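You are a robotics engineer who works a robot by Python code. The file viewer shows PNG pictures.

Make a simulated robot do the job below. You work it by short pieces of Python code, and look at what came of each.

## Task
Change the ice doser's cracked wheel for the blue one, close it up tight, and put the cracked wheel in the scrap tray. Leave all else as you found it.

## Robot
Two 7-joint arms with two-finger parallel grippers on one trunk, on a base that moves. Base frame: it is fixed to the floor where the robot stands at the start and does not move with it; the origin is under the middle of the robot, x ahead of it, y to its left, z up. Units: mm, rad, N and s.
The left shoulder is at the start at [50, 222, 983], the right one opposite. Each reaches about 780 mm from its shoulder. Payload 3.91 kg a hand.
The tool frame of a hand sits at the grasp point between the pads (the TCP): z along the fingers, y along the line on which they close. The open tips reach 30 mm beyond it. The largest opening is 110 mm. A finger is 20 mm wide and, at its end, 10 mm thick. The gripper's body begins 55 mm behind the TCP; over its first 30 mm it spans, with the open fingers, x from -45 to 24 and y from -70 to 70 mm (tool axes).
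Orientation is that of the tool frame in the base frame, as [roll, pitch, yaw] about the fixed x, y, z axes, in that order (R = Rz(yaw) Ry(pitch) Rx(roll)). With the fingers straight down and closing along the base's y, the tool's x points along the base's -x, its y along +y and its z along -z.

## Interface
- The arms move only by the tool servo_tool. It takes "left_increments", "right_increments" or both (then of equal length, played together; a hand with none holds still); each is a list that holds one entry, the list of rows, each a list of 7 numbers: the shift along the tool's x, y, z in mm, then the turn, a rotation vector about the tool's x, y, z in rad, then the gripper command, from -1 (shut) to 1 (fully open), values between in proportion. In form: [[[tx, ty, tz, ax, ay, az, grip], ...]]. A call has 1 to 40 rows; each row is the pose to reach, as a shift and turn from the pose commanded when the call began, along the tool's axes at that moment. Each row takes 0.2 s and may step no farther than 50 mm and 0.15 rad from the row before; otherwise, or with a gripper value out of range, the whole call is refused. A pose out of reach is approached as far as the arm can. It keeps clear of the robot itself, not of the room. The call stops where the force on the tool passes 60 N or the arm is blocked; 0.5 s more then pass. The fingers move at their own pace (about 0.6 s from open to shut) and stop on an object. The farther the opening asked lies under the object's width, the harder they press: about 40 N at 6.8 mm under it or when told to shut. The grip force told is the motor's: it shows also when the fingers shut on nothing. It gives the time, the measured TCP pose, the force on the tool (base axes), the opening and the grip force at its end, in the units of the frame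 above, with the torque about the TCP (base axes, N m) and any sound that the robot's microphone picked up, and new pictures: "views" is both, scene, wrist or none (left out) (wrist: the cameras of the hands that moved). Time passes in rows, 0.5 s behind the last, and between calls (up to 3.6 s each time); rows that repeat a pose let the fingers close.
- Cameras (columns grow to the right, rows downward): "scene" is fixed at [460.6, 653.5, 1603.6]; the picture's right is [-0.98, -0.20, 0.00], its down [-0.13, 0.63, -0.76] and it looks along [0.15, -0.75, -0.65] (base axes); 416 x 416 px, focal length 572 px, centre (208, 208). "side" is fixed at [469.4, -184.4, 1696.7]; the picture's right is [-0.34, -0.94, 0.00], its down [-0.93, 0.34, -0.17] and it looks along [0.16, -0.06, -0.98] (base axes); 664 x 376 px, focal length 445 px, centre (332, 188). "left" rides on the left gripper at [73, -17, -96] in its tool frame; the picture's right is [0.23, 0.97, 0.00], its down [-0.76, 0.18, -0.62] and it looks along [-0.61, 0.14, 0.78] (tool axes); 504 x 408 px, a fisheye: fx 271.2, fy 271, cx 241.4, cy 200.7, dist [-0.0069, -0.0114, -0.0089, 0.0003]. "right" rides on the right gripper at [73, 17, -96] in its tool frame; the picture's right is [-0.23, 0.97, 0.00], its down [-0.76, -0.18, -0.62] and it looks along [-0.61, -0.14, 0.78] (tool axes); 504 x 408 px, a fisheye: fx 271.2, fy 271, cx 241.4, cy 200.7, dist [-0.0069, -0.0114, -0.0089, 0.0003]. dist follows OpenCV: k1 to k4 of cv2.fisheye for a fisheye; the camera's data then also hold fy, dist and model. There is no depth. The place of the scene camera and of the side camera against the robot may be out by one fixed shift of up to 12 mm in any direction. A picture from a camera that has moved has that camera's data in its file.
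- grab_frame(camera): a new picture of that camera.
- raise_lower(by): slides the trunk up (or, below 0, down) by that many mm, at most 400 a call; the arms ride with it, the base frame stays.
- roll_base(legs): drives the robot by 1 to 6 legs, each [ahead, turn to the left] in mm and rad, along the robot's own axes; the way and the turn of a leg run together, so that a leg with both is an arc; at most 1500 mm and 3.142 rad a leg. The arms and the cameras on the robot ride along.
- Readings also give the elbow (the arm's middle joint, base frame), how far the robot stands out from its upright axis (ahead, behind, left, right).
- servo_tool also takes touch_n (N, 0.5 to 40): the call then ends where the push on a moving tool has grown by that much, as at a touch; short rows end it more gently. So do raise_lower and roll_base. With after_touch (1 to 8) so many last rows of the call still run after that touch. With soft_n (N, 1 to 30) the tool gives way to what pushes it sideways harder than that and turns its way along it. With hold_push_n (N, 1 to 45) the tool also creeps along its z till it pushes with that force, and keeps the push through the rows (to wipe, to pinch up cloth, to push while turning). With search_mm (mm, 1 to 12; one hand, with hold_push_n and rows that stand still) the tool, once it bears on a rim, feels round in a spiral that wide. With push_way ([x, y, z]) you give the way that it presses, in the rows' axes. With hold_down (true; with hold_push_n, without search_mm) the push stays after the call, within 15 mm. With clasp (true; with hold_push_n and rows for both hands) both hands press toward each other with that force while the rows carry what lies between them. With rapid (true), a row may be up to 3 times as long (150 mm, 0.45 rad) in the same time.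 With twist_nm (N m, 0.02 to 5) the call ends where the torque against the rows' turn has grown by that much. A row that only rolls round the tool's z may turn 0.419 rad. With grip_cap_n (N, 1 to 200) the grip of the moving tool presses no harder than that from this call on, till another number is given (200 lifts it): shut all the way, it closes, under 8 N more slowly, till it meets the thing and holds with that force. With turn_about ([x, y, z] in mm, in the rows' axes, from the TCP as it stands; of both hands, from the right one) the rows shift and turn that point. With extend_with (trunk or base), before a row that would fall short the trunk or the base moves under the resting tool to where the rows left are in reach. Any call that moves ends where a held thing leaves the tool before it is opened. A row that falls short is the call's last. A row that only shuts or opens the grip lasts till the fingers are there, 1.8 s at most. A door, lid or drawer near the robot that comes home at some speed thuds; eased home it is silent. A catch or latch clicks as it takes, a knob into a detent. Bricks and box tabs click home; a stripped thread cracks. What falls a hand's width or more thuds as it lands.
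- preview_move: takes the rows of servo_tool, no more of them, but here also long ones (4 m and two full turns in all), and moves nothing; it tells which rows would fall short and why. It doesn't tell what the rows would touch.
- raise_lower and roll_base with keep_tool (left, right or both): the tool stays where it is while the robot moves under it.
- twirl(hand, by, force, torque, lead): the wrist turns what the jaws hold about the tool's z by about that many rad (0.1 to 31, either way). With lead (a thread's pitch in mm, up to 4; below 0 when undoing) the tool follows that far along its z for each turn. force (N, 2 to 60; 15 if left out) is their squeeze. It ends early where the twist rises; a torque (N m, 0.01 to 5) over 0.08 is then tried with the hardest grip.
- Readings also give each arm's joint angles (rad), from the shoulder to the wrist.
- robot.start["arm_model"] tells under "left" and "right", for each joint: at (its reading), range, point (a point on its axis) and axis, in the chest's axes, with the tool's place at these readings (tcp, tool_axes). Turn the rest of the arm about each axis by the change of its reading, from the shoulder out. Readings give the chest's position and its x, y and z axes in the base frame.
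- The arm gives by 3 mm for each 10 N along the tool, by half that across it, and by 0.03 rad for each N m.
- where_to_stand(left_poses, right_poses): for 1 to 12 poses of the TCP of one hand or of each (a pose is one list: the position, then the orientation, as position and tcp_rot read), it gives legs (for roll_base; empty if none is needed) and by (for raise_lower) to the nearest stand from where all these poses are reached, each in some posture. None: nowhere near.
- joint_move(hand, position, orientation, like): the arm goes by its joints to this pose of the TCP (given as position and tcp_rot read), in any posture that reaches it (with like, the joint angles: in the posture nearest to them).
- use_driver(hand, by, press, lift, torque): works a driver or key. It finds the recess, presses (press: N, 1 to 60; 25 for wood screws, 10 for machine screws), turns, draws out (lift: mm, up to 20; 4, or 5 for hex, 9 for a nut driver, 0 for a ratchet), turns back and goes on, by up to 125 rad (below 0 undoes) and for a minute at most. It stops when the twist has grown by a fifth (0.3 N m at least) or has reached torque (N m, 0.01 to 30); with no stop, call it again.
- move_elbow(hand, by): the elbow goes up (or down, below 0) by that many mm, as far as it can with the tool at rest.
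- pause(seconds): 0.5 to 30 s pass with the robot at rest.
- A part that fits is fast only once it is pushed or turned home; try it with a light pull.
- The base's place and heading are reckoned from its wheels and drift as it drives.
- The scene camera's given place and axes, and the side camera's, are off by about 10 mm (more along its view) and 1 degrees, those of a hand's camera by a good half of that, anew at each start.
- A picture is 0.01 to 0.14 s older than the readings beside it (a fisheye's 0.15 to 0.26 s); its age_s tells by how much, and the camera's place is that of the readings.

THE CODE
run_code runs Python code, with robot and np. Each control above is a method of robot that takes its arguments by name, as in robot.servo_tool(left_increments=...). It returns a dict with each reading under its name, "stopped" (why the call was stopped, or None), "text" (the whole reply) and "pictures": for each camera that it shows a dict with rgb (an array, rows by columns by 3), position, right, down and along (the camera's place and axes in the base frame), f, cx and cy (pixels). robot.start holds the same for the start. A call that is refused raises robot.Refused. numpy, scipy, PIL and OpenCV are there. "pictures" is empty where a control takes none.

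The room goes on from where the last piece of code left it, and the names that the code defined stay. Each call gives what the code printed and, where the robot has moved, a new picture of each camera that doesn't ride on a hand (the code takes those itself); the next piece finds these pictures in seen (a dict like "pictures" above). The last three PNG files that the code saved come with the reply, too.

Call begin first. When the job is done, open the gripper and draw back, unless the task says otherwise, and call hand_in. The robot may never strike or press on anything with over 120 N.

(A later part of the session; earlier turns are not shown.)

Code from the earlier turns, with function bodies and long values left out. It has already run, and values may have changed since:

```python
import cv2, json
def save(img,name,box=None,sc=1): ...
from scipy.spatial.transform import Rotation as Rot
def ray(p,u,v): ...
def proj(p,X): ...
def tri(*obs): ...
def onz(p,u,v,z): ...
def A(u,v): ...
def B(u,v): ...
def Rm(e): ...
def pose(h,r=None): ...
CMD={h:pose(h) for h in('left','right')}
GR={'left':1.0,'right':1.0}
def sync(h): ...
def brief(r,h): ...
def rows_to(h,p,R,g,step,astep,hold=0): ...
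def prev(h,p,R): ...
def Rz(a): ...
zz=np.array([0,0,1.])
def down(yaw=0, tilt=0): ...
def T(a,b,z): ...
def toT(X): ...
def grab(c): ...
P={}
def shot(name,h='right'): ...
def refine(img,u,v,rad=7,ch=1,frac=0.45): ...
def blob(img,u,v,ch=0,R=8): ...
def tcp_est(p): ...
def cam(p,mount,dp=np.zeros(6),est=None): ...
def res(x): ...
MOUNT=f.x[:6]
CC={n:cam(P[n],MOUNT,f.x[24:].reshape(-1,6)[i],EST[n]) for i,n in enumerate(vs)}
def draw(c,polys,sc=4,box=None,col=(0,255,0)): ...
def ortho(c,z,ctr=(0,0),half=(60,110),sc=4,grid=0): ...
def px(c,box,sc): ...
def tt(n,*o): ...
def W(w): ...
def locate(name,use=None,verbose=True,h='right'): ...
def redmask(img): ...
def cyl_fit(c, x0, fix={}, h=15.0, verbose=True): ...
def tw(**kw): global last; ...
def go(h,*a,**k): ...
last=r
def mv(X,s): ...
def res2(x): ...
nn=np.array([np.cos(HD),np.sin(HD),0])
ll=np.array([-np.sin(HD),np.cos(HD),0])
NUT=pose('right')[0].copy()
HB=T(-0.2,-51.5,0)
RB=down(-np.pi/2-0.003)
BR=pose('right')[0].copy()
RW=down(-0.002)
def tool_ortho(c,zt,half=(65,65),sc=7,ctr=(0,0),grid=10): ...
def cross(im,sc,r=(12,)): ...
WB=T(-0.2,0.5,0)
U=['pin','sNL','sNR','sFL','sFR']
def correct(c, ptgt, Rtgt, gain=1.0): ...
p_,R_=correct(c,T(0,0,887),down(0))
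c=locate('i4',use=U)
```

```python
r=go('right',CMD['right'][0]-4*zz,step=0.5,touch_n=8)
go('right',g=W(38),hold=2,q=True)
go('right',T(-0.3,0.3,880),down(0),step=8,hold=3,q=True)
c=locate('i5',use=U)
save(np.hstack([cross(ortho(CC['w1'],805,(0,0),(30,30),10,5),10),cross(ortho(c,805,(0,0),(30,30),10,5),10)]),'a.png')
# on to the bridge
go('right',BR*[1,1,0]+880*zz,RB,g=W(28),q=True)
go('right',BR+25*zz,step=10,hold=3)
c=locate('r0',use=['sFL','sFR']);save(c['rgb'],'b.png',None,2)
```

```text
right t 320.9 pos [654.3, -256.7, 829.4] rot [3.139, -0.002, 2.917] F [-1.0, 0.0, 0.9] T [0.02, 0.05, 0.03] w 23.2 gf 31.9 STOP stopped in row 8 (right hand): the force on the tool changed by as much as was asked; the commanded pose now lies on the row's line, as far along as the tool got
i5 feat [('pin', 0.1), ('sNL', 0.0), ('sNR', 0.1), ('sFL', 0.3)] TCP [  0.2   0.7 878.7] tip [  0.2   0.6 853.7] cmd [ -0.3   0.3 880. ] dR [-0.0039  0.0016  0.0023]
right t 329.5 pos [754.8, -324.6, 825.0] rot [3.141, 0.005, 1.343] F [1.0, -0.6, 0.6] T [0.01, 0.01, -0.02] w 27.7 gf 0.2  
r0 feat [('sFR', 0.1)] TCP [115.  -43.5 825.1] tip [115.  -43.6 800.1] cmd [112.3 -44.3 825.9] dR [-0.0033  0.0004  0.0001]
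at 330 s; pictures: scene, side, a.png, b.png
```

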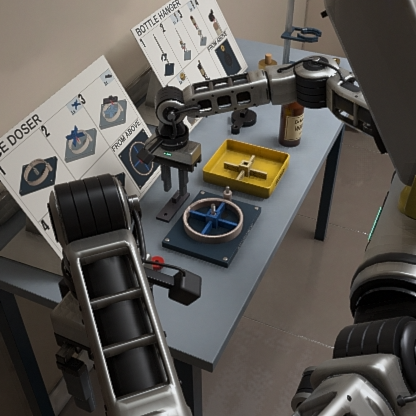

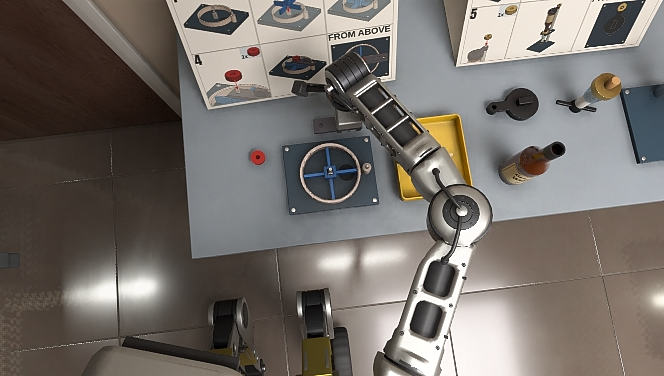

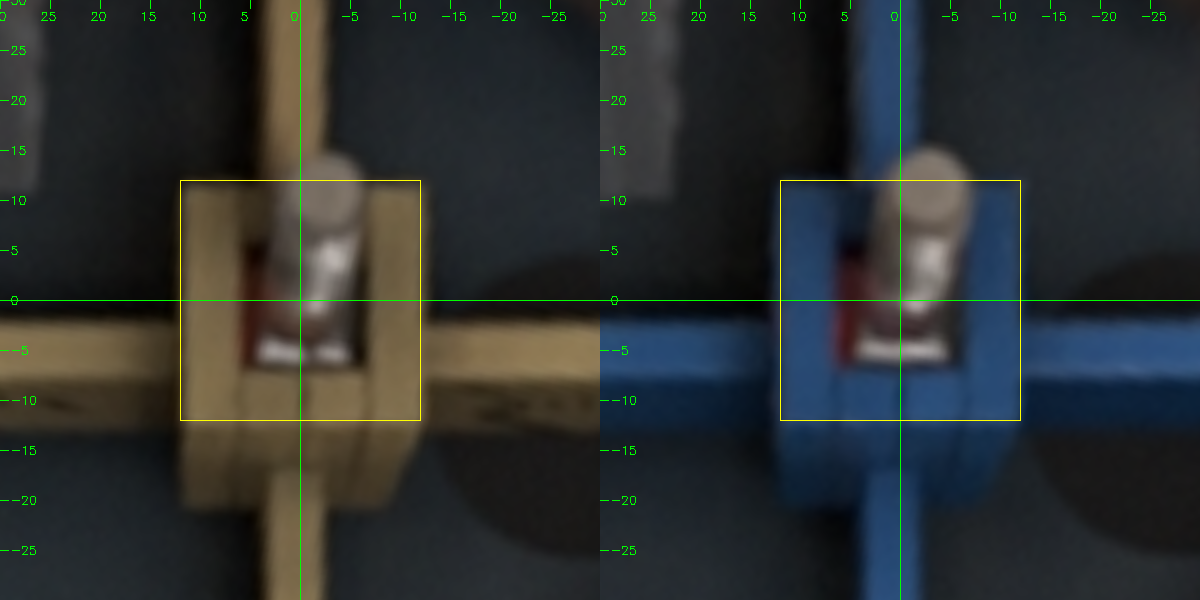

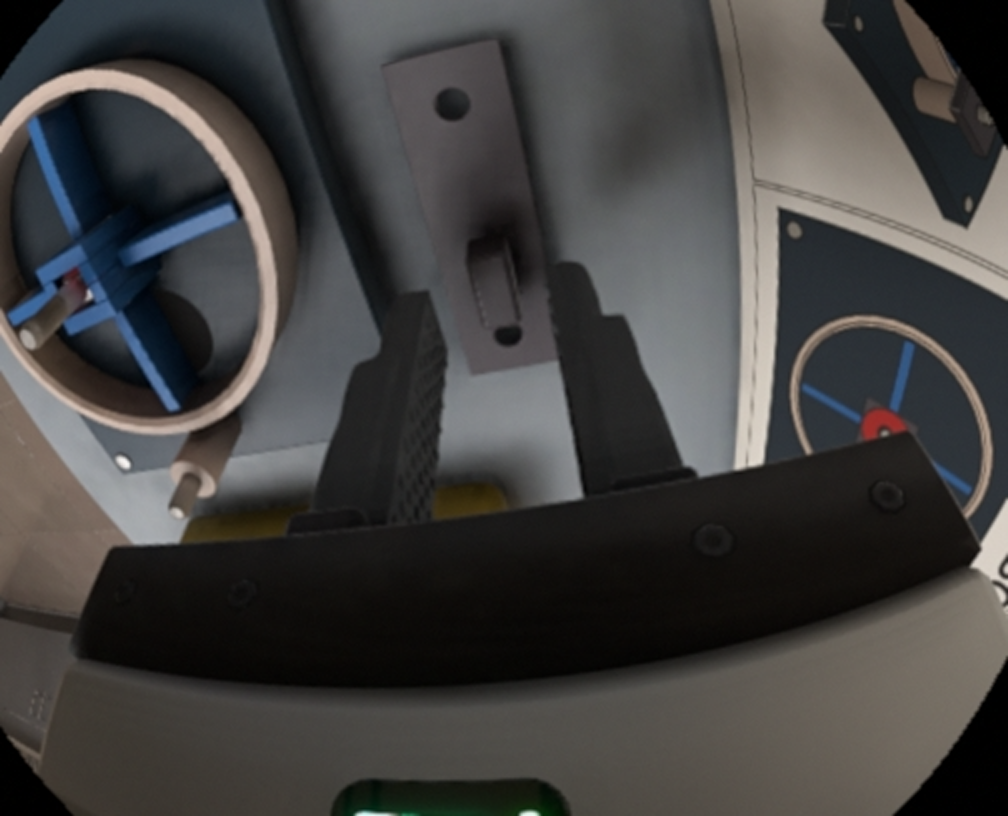

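```python
go('right',BR-0.7*nn,step=4,touch_n=4,hold=2)
c=locate('r1',use=[])
def tcam(name):
    p=P[name];est=tcp_est(p);c=cam(p,MOUNT,est=est);c['T']=est;return c
def br_img(c,zt=32.5):
    im=tool_ortho(c,zt,(60,22),7,(20,0));im=im.copy()
    for x in(51.5,-25.3):
        cv2.circle(im,(22*7,int((x+40)*7)),int(4.7*7),(0,255,0),1)
    cv2.line(im,(154,0),(154,840),(0,255,0),1)
    return im
save(np.hstack([br_img(tcam('h5')),br_img(tcam('h7')),br_img(c)]),'a.png')
```

```text
right t 331.5 pos [753.2, -324.9, 799.5] rot [3.141, 0.005, 1.343] F [-0.2, -0.7, 0.1] T [0.02, -0.01, -0.01] w 27.7 gf 0.0  
r1 feat [] TCP [112.1 -44.7 800.1] tip [112.1 -44.8 775.1] cmd [111.6 -44.3 800.9] dR [-0.0027  0.0006  0.0004]
at 332 s; pictures: scene, side, a.png
```

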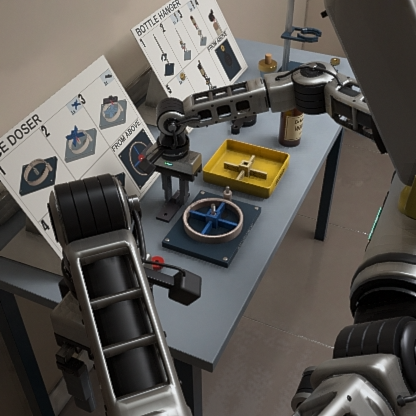

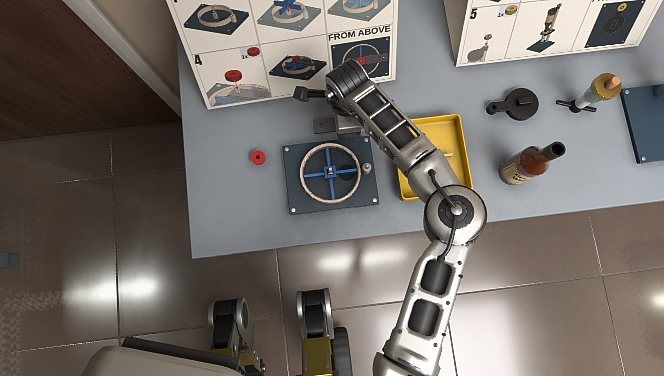

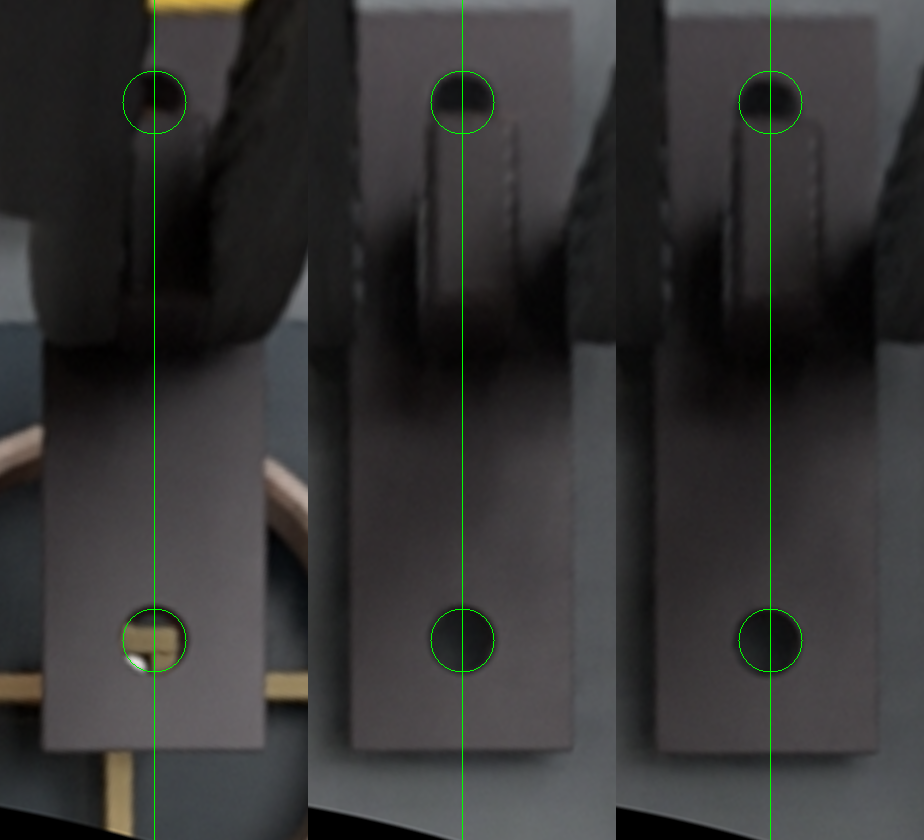

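```python
go('right',g=-1,hold=5,grip_cap_n=30)
go('right',BR+20*zz,step=4,q=True)
go('right',BR*[1,1,0]+900*zz,step=15,q=True)
go('right',HB+900*zz,RB,step=20,q=True)
go('right',HB+875*zz,RB,step=6,hold=3,touch_n=3)
c=locate('r2',use=['sNR','sFR','shaft'])
save(np.hstack([br_img(CC['h4']),br_img(c),br_img(tcam('h5'))]),'a.png')
save(np.hstack([draw(CC['h4'],[],6,(170,10,270,110)),draw(c,[],6,(170,10,270,110))]),'b.png')
```

```text
right t 333.5 pos [753.1, -324.8, 799.7] rot [3.141, 0.005, 1.343] F [0.7, -0.6, 0.4] T [0.0, 0.01, 0.01] w 10.9 gf 27.4  
right t 340.1 pos [643.2, -305.6, 873.6] rot [3.141, 0.005, 1.343] F [0.4, 0.2, -0.7] T [0.0, -0.02, 0.01] w 10.9 gf 26.9  
r2 feat [('sNR', 0.2), ('sFR', 0.0), ('shaft', 0.1)] TCP [ -0.6 -51.1 873.5] tip [ -0.6 -51.2 848.5] cmd [ -0.2 -51.5 875. ] dR [-0.0034  0.0006  0.0008]
at 340 s; pictures: scene, side, a.png, b.png
```

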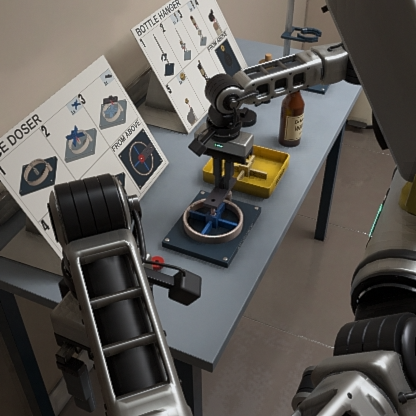

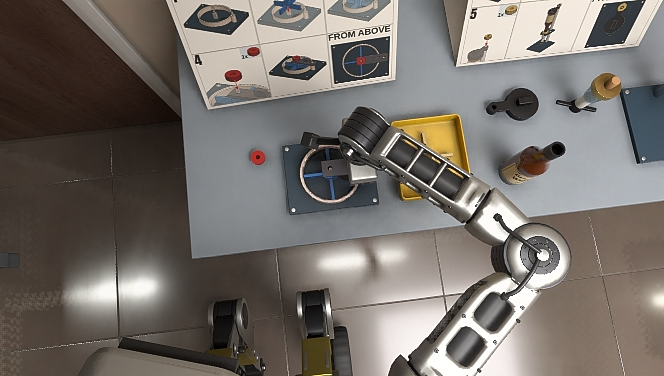

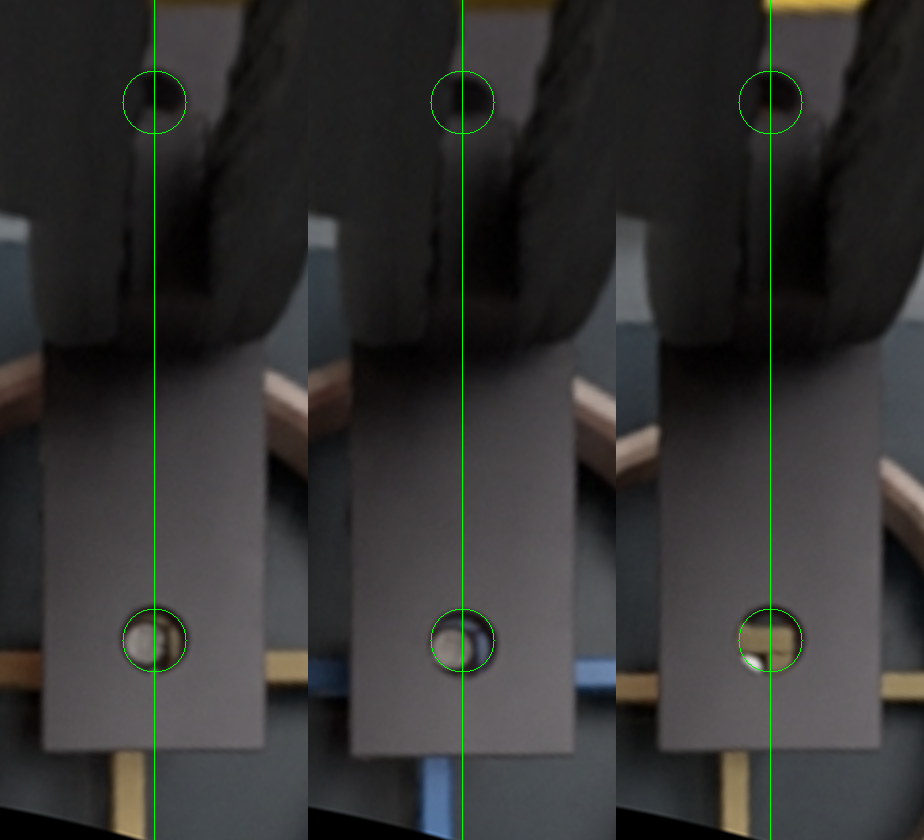

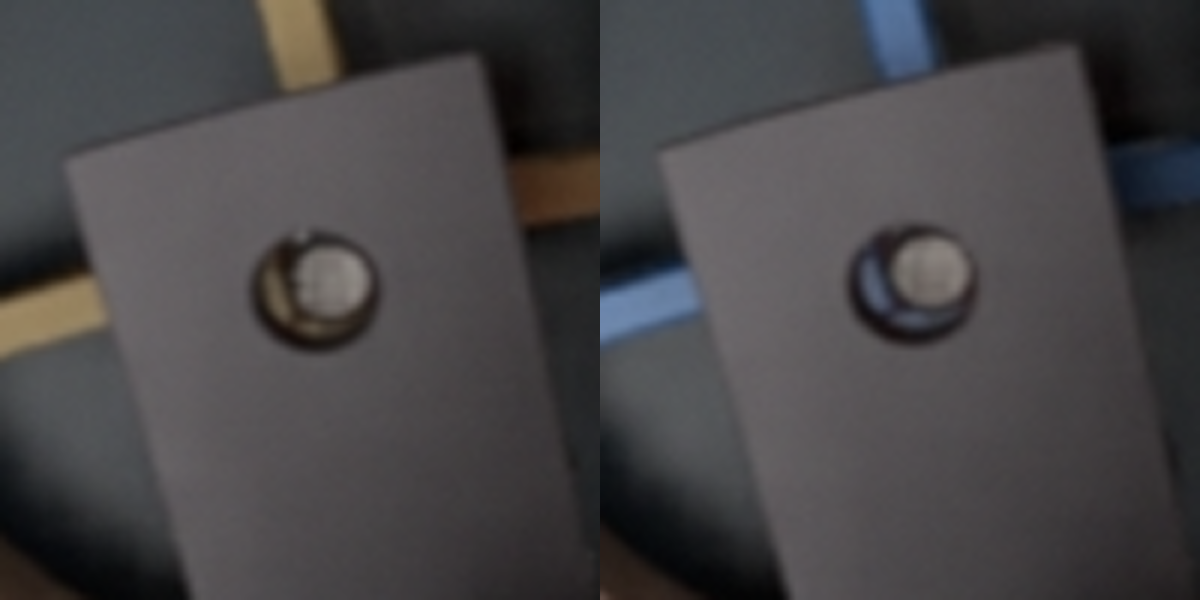

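```python
HB2=HB+0.6*nn-0.8*ll
go('right',HB2+871*zz,step=2,hold=2,touch_n=3,q=True)
c=locate('r3',use=['sNR','sFR','shaft'])
r=go('right',HB2+860*zz,step=1.2,touch_n=4)
c=locate('r4',use=['sNR','sFR','shaft'])
if not r['stopped']:
    r=go('right',HB2+840*zz,step=1.2,touch_n=5)
c=locate('r5',use=['sNR','sFR','shaft','pin']);save(c['rgb'],'a.png',None,2.5)
```

```text
r3 feat [('sNR', 0.2), ('sFR', 0.2), ('shaft', 0.3)] TCP [ -0.1 -52.5 869.4] tip [ -0.1 -52.6 844.4] cmd [  0.4 -52.3 871. ] dR [-0.0024 -0.0003  0.001 ]
right t 343.7 pos [643.9, -307.1, 858.1] rot [3.141, 0.008, 1.343] F [0.4, 0.1, -1.3] T [-0.01, 0.01, 0.0] w 10.9 gf 26.4  
r4 feat [('sNR', 0.1), ('sFR', 0.0)] TCP [ -0.  -51.3 859.2] tip [ -0.  -51.4 834.2] cmd [  0.4 -52.3 860. ] dR [-0.0042  0.0015  0.0005]
right t 347.1 pos [642.9, -307.1, 845.2] rot [-3.141, 0.006, 1.344] F [0.1, 0.6, 0.4] T [-0.07, 0.02, 0.03] w 10.9 gf 26.6 STOP stopped in row 15 (right hand): the force on the tool changed by as much as was asked; the commanded pose now lies on the row's line, as far along as the tool got
r5 feat [('sNR', 0.1), ('sFR', 0.2), ('pin', 0.4)] TCP [  0.6 -52.3 845.4] tip [  0.6 -52.4 820.4] cmd [ -0.4 -51.8 845.2] dR [ 0.0002  0.0006 -0.    ]
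at 347 s; pictures: scene, side, a.png
```

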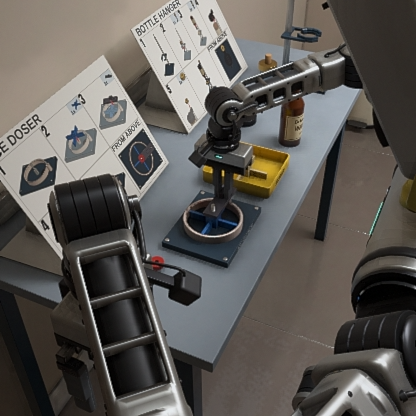

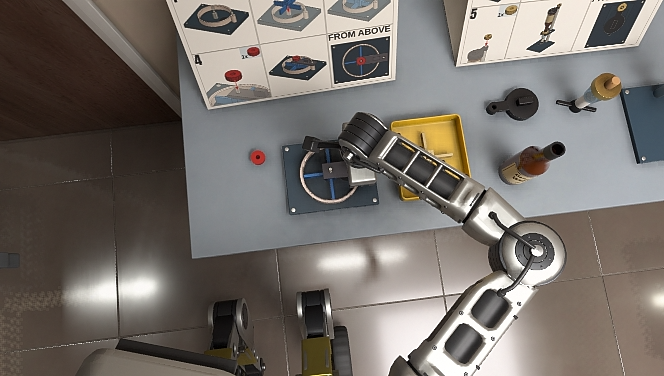

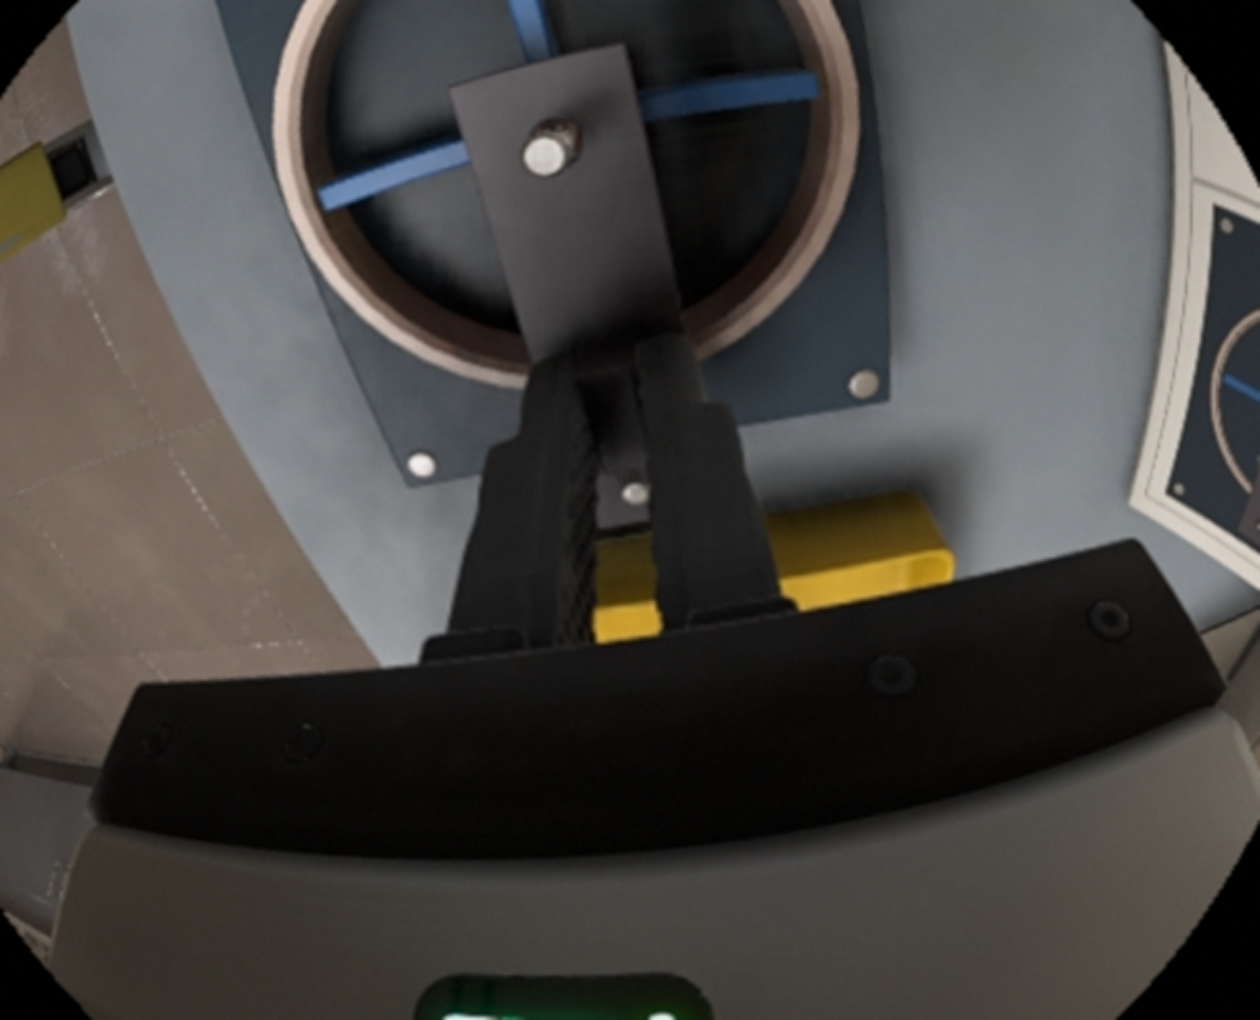

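```python
go('right',g=W(28),hold=2,q=True)
go('right',HB+890*zz,RB,step=8,q=True)
go('right',NUT*[1,1,0]+885*zz,down(0),g=W(45),q=True)
go('right',NUT+30*zz,step=10,hold=3)
c=locate('m0',use=['sNL','sFL'])
def circ(im,sc,rs):
    h,w=im.shape[:2];im=cross(im,sc,())
    for q in rs:cv2.circle(im,(w//2,h//2),int(round(q*sc)),(255,255,0),1)
    return im
zt=c['T'][0][2]-775.5
save(np.hstack([circ(tool_ortho(CC['n2'],17,(24,24),12),12,(15.5,4.7)),circ(tool_ortho(c,zt,(24,24),12),12,(15.5,4.7))]),'a.png')
```

```text
right t 355.4 pos [744.8, -123.1, 825.5] rot [3.139, -0.003, 2.913] F [-0.5, 0.0, 0.4] T [0.0, 0.0, 0.0] w 44.7 gf 0.0  
m0 feat [('sFL', 0.1)] TCP [ 57.9 150.5 824.5] tip [ 57.9 150.5 799.5] cmd [ 56.1 149.3 823.3] dR [ 0.001   0.0011 -0.0019]
at 355 s; pictures: scene, side, a.png
```

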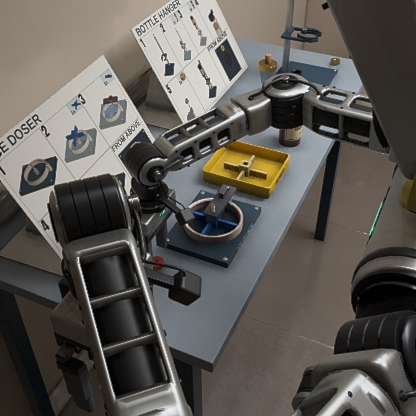

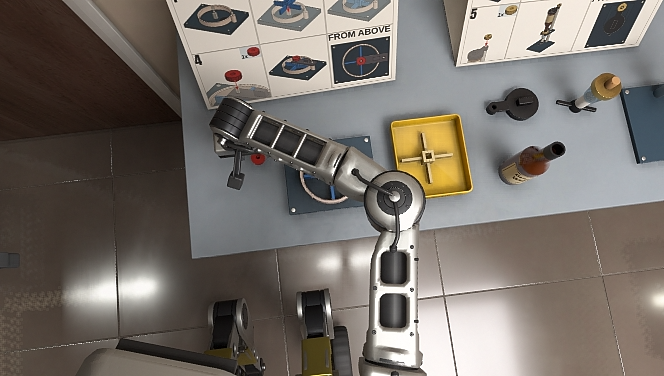

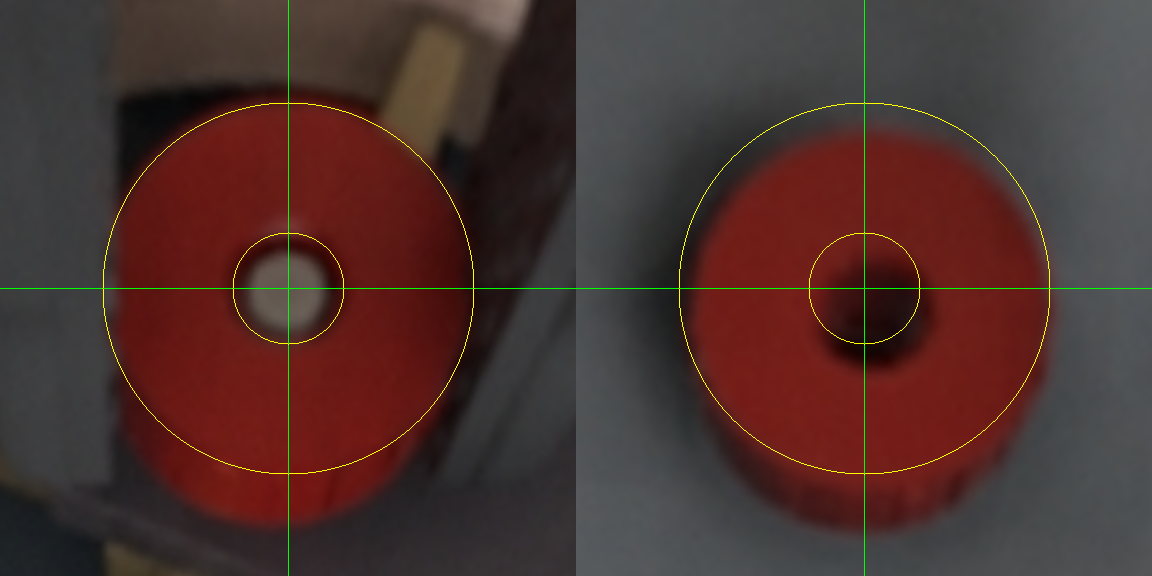

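```python
NG=NUT-1.4*nn-0.7*ll-0.8*zz
go('right',NG,step=4,touch_n=4,hold=2)
c=locate('m1',use=['sFL'])
save(np.hstack([circ(tool_ortho(x,17,(24,24),10),10,(15.5,4.7)) for x in (CC['n1'],tcam('nutdown2'),c)]),'a.png')
```

```text
right t 357.6 pos [742.0, -123.4, 793.9] rot [3.139, -0.003, 2.913] F [0.2, 0.2, 0.4] T [0.0, -0.03, 0.0] w 44.7 gf 0.1  
m1 feat [('sFL', 0.1)] TCP [ 55.8 149.2 792.9] tip [ 55.8 149.2 767.9] cmd [ 54.7 148.6 792.5] dR [ 0.0012  0.001  -0.0017]
at 358 s; pictures: scene, side, a.png
```

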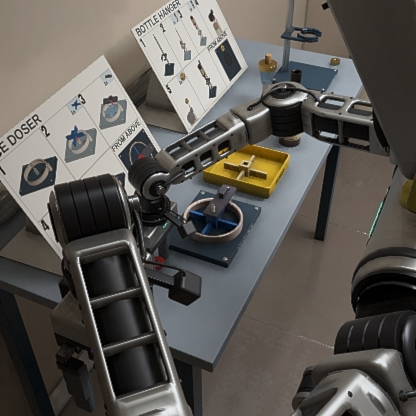

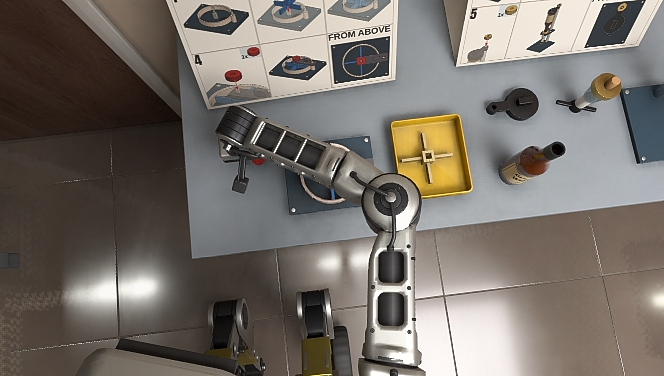

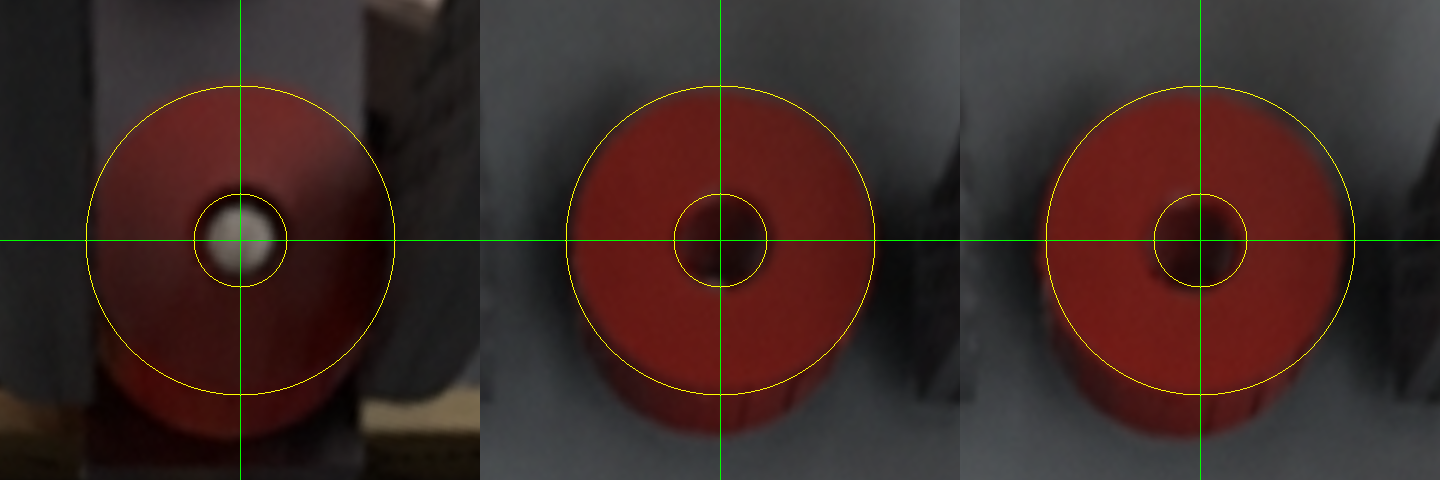

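```python
go('right',NG+0.7*ll,q=True)
go('right',g=-1,hold=5,grip_cap_n=30)
go('right',NG+20*zz,step=5,q=True)
go('right',NG*[1,1,0]+900*zz,step=15,q=True)
Y0=0.6
print(prev('right',T(0,0,895),down(Y0)))
go('right',T(0,0,895),down(Y0),q=True)
go('right',T(-0.3,0.3,870),step=6,hold=3)
c=locate('m2',use=U)
save(np.hstack([circ(tool_ortho(x,17.5,(24,24),10),10,(15.5,4.7)) for x in (CC['n5'],c)]),'a.png')
save(c['rgb'],'b.png',None,2)
print(last['right_joint angles'])
```

```text
right t 360.2 pos [742.3, -124.0, 794.1] rot [3.139, -0.003, 2.913] F [-1.0, -0.8, 0.0] T [0.01, 0.02, -0.02] w 28.5 gf 27.3  
every row is in reach
right t 366.6 pos [655.1, -257.6, 871.2] rot [3.136, 0.003, -2.766] F [-0.2, 0.1, 0.1] T [0.0, -0.01, 0.01] w 28.5 gf 27.8  
m2 feat [('pin', 0.1), ('sNL', 0.3), ('sFR', 0.1)] TCP [  1.5  -0.3 870.6] tip [  1.5  -0.2 845.6] cmd [ -0.3   0.3 870. ] dR [ 0.0038 -0.0013 -0.0012]
[1.578, 0.792, -1.649, 1.751, -1.576, 1.492, -2.798]
at 367 s; pictures: scene, side, a.png, b.png
```

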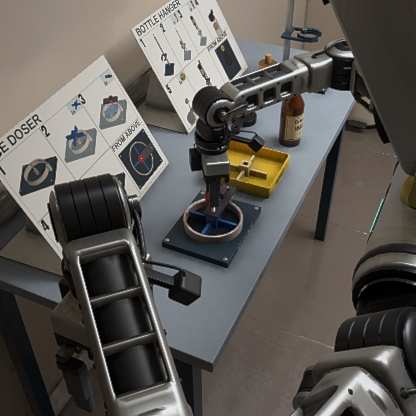

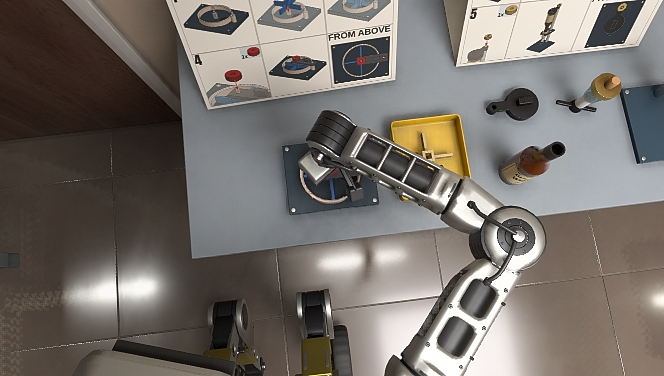

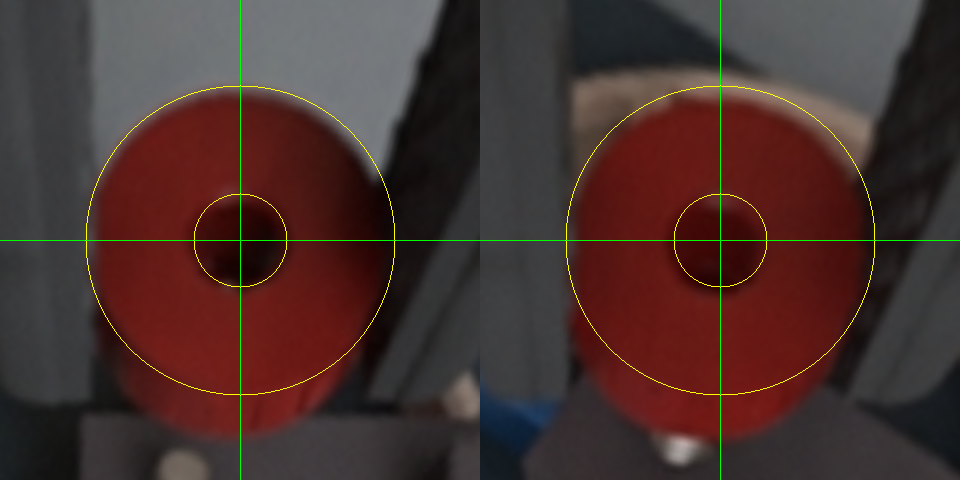

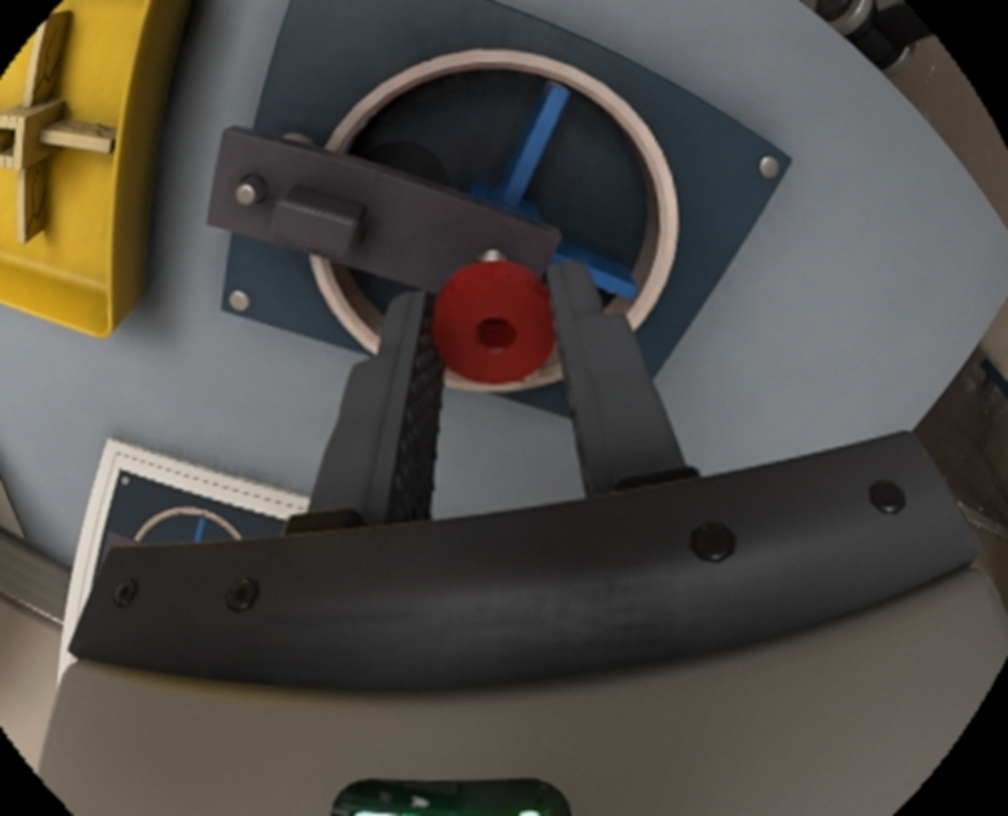

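```python
p_,R_=correct(c,T(0.1,0.1,867),down(Y0),0.85)
go('right',p_,R_,hold=3,q=True)
c=locate('m3',use=U)
if np.hypot(*toT(c['T'][0]+c['T'][1][:,2]*25)[:2])>0.6:
    p_,R_=correct(c,T(0.1,0.1,866),down(Y0),0.6);go('right',p_,R_,hold=3,q=True);c=locate('m3',use=U)
NC=CMD['right'][0]*[1,1,0];RN=CMD['right'][1]
r=go('right',NC+845*zz,step=0.8,touch_n=4)
c=locate('m4',use=U);save(c['rgb'],'a.png',(120,60,380,280),4)
```

```text
m3 feat [('pin', 0.2), ('sNL', 0.3), ('sFR', 0.0)] TCP [  0.1   0.2 867.5] tip [  0.2   0.2 842.5] cmd [ -1.5   0.6 867. ] dR [ 0.0005 -0.0028 -0.0022]
right t 370.0 pos [655.1, -256.3, 862.3] rot [-3.14, 0.001, -2.767] F [-0.4, -0.1, 0.5] T [-0.02, -0.01, 0.01] w 28.5 gf 27.8 STOP stopped in row 10 (right hand): the force on the tool changed by as much as was asked; the commanded pose now lies on the row's line, as far along as the tool got
m4 feat [('pin', 0.2), ('sNL', 0.1), ('sFR', 0.1)] TCP [  0.2   0.  862.3] tip [  0.3   0.  837.3] cmd [  0.2   0.5 862.3] dR [-0.0007 -0.0012 -0.0009]
at 370 s; pictures: scene, side, a.png
```

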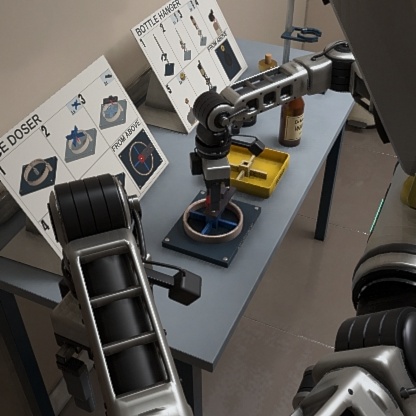

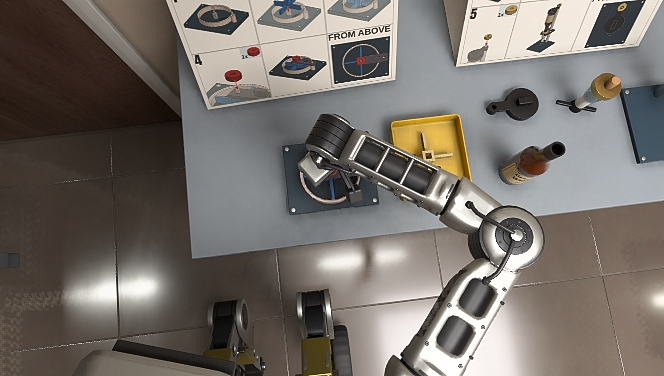

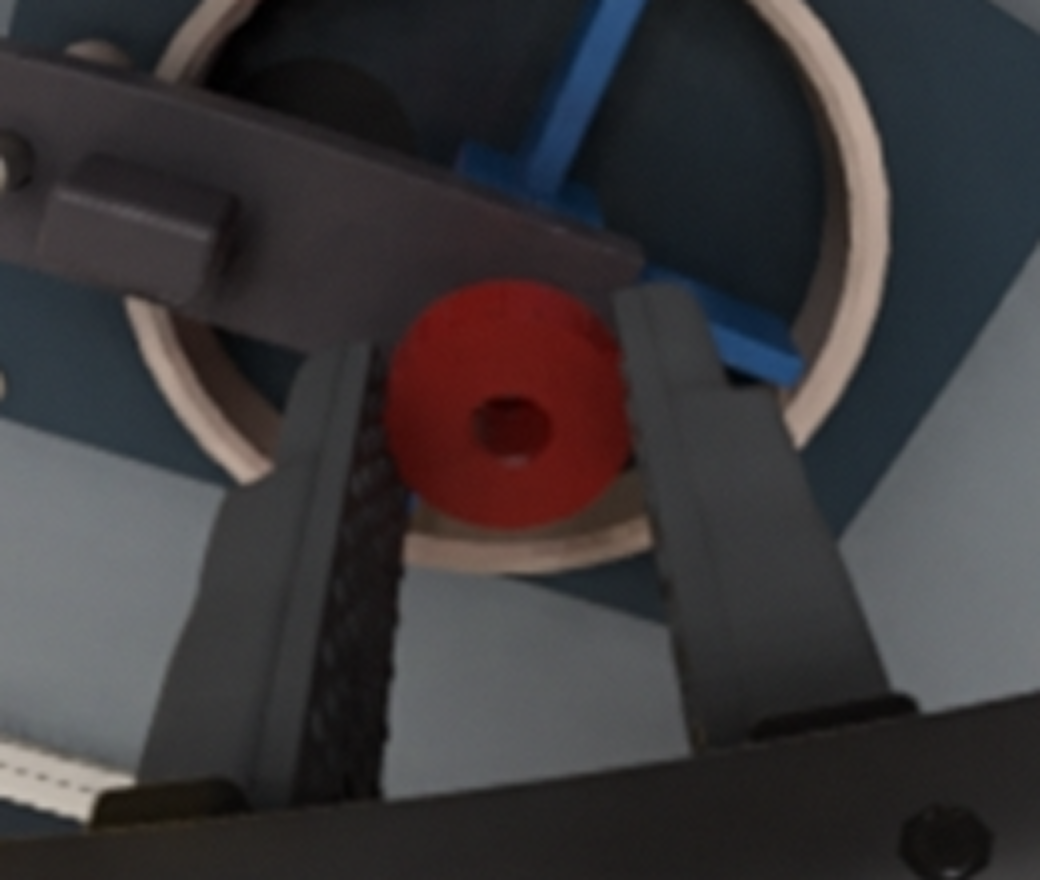

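```python
r=robot.servo_tool(right_increments=[[[0,0,0,0,0,0,-1]]*5],hold_push_n=6,search_mm=3);last=r;sync('right')
brief(r,'right');t=r['text'];print(t[t.find('chest axes'):])
c=locate('m5',use=U);save(c['rgb'],'a.png',(120,60,380,280),4)
```

```text
right t 372.5 pos [654.1, -256.8, 853.8] rot [-3.137, -0.003, -2.77] F [0.0, -1.1, -0.1] T [-0.03, -0.02, -0.01] w 28.5 gf 27.1 STOP stopped in row 5 (right hand): it sank and bears again, or is held from two sides; the commanded pose is now the measured one
chest axes: [[0.9714, -0.2377, 0.0], [0.2377, 0.9714, 0.0], [0.0, 0.0, 1.0]]
stopped in row 5 (right hand): it sank and bears again, or is held from two sides; the commanded pose is now the measured one
m5 feat [('pin', 0.1), ('sNL', 0.0), ('sFR', 0.2)] TCP [ -0.2  -0.3 853.5] tip [ -0.2  -0.5 828.5] cmd [ -0.7  -0.2 853.8] dR [ 0.0004 -0.0006  0.0005]
at 373 s; pictures: scene, side, a.png
```

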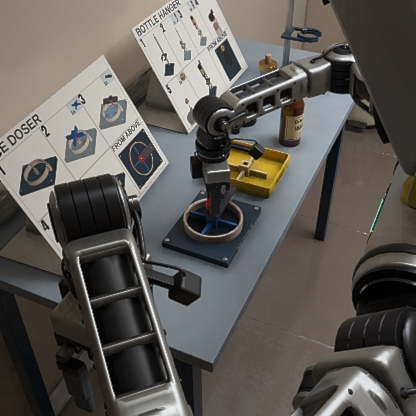

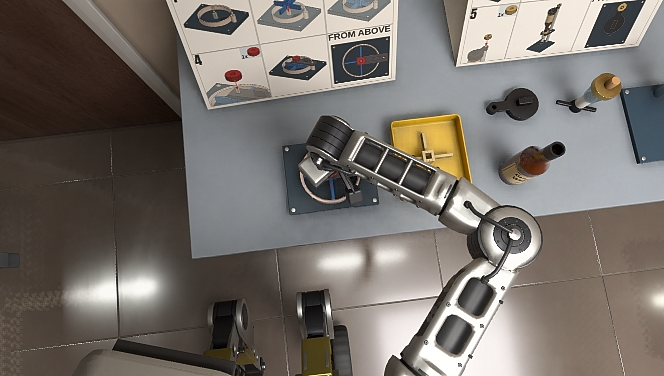

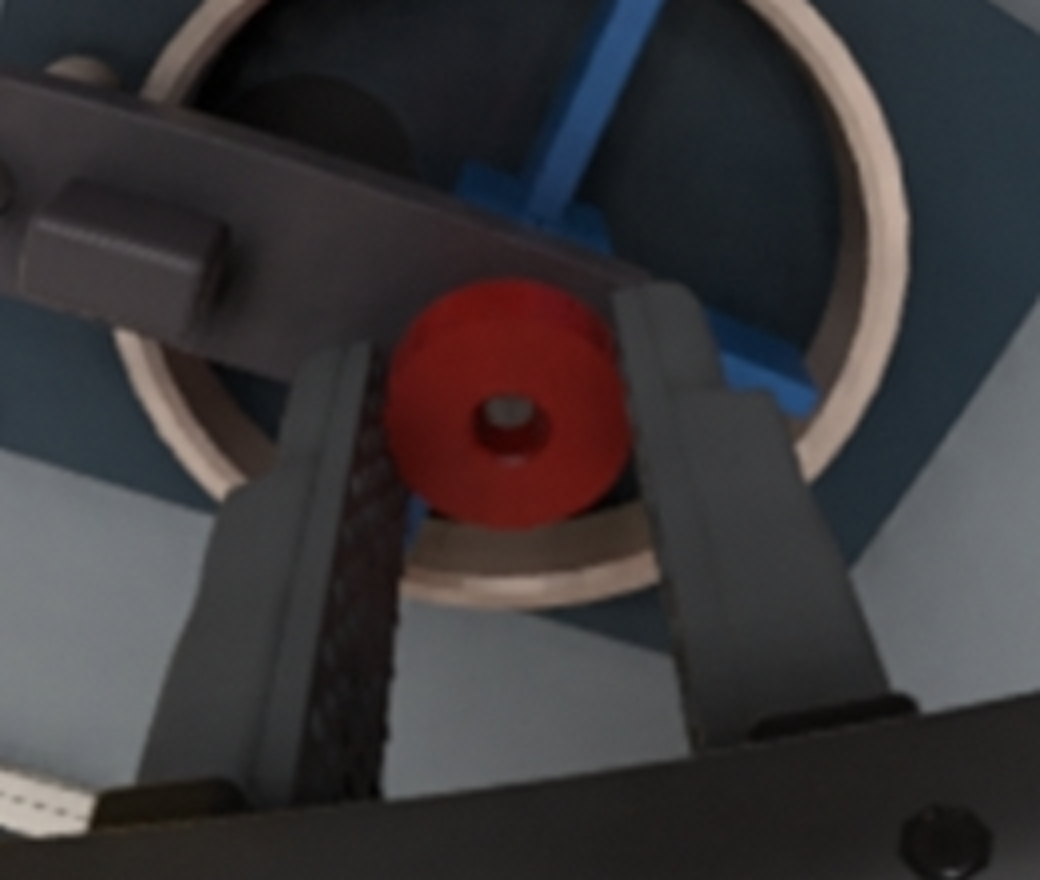

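```python
def turn(a,step=0.13,**kw):
    global last
    n=int(np.ceil(abs(a)/step))
    r=robot.servo_tool(right_increments=[[[0,0,0,0,0,a*i/n,GR['right']] for i in range(1,n+1)]],**kw);last=r;sync('right');brief(r,'right')
    t=r['text'];print('   ',t[t.find('chest axes'):].split('\n',1)[1:],r['right_joint angles'][-1])
    return r
r=turn(2.6,hold_push_n=4,twist_nm=0.15)
c=locate('m6',use=U)
if not r['stopped']:
    r=turn(2.6,hold_push_n=4,twist_nm=0.15)
    c=locate('m7',use=U)
save(c['rgb'],'a.png',(120,60,380,280),4)
```

```text
right t 376.9 pos [655.2, -256.8, 853.1] rot [3.141, 0.003, 0.912] F [2.7, 3.0, 5.1] T [-0.03, -0.01, 0.03] w 28.5 gf 27.4  
    [] -0.192
m6 feat [('sNR', 0.2)] TCP [  2.7  -2.  853. ] tip [  2.6  -2.1 828. ] cmd [  0.4   0.  853.1] dR [ 0.0004 -0.0005  0.0005]
right t 381.3 pos [655.0, -257.8, 853.2] rot [3.14, -0.01, -1.686] F [0.2, -0.4, 4.2] T [-0.02, 0.05, 0.03] w 28.2 gf 26.3  
    [] 2.402
m7 feat [('sFR', 0.1)] TCP [  1.7  -0.4 853.3] tip [  1.7  -0.6 828.3] cmd [  0.4  -1.  853.2] dR [ 0.0005 -0.0006  0.0002]
at 381 s; pictures: scene, side, a.png
```

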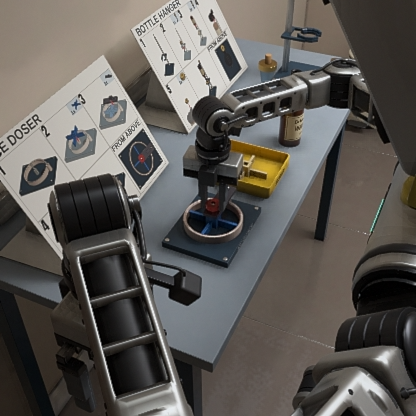

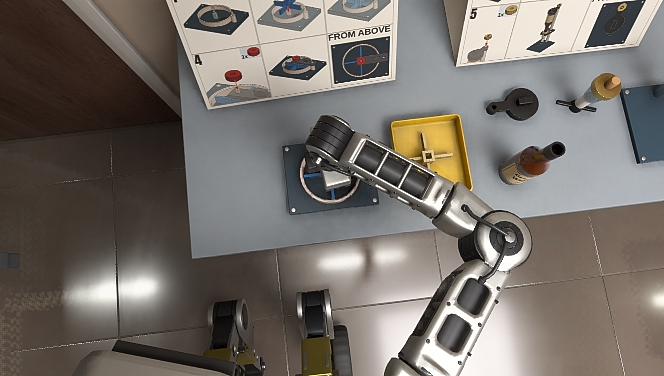

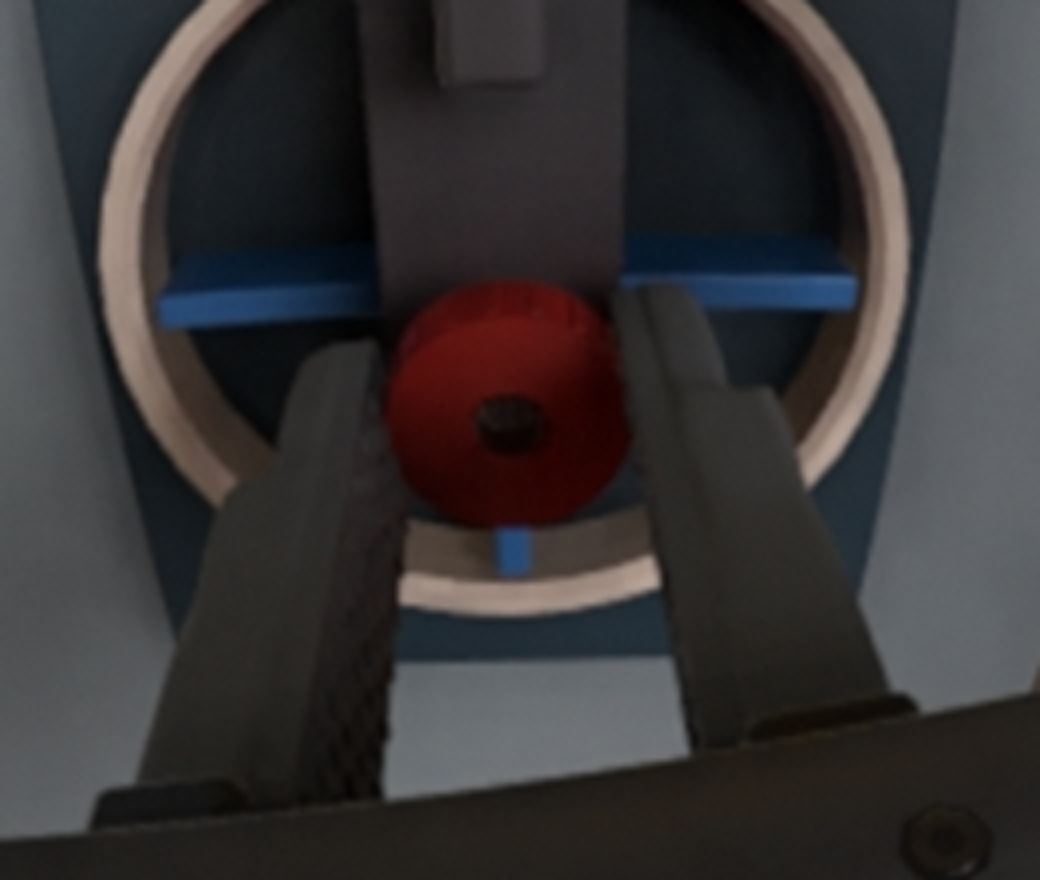

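```python
p0=CMD['right'][0].copy()
r=go('right',p0+4*zz,step=0.4,touch_n=8)
r=robot.pause(seconds=1);last=r;print(r['right_mean force'],r['right_position'])
```

```text
right t 383.4 pos [655.1, -257.8, 853.2] rot [3.139, -0.01, -1.684] F [1.2, 0.6, -5.2] T [-0.05, -0.01, 0.0] w 28.2 gf 26.6  
[0.16, 0.69, -5.46] [655.1, -257.8, 853.2]
at 384 s; pictures: scene, side
```

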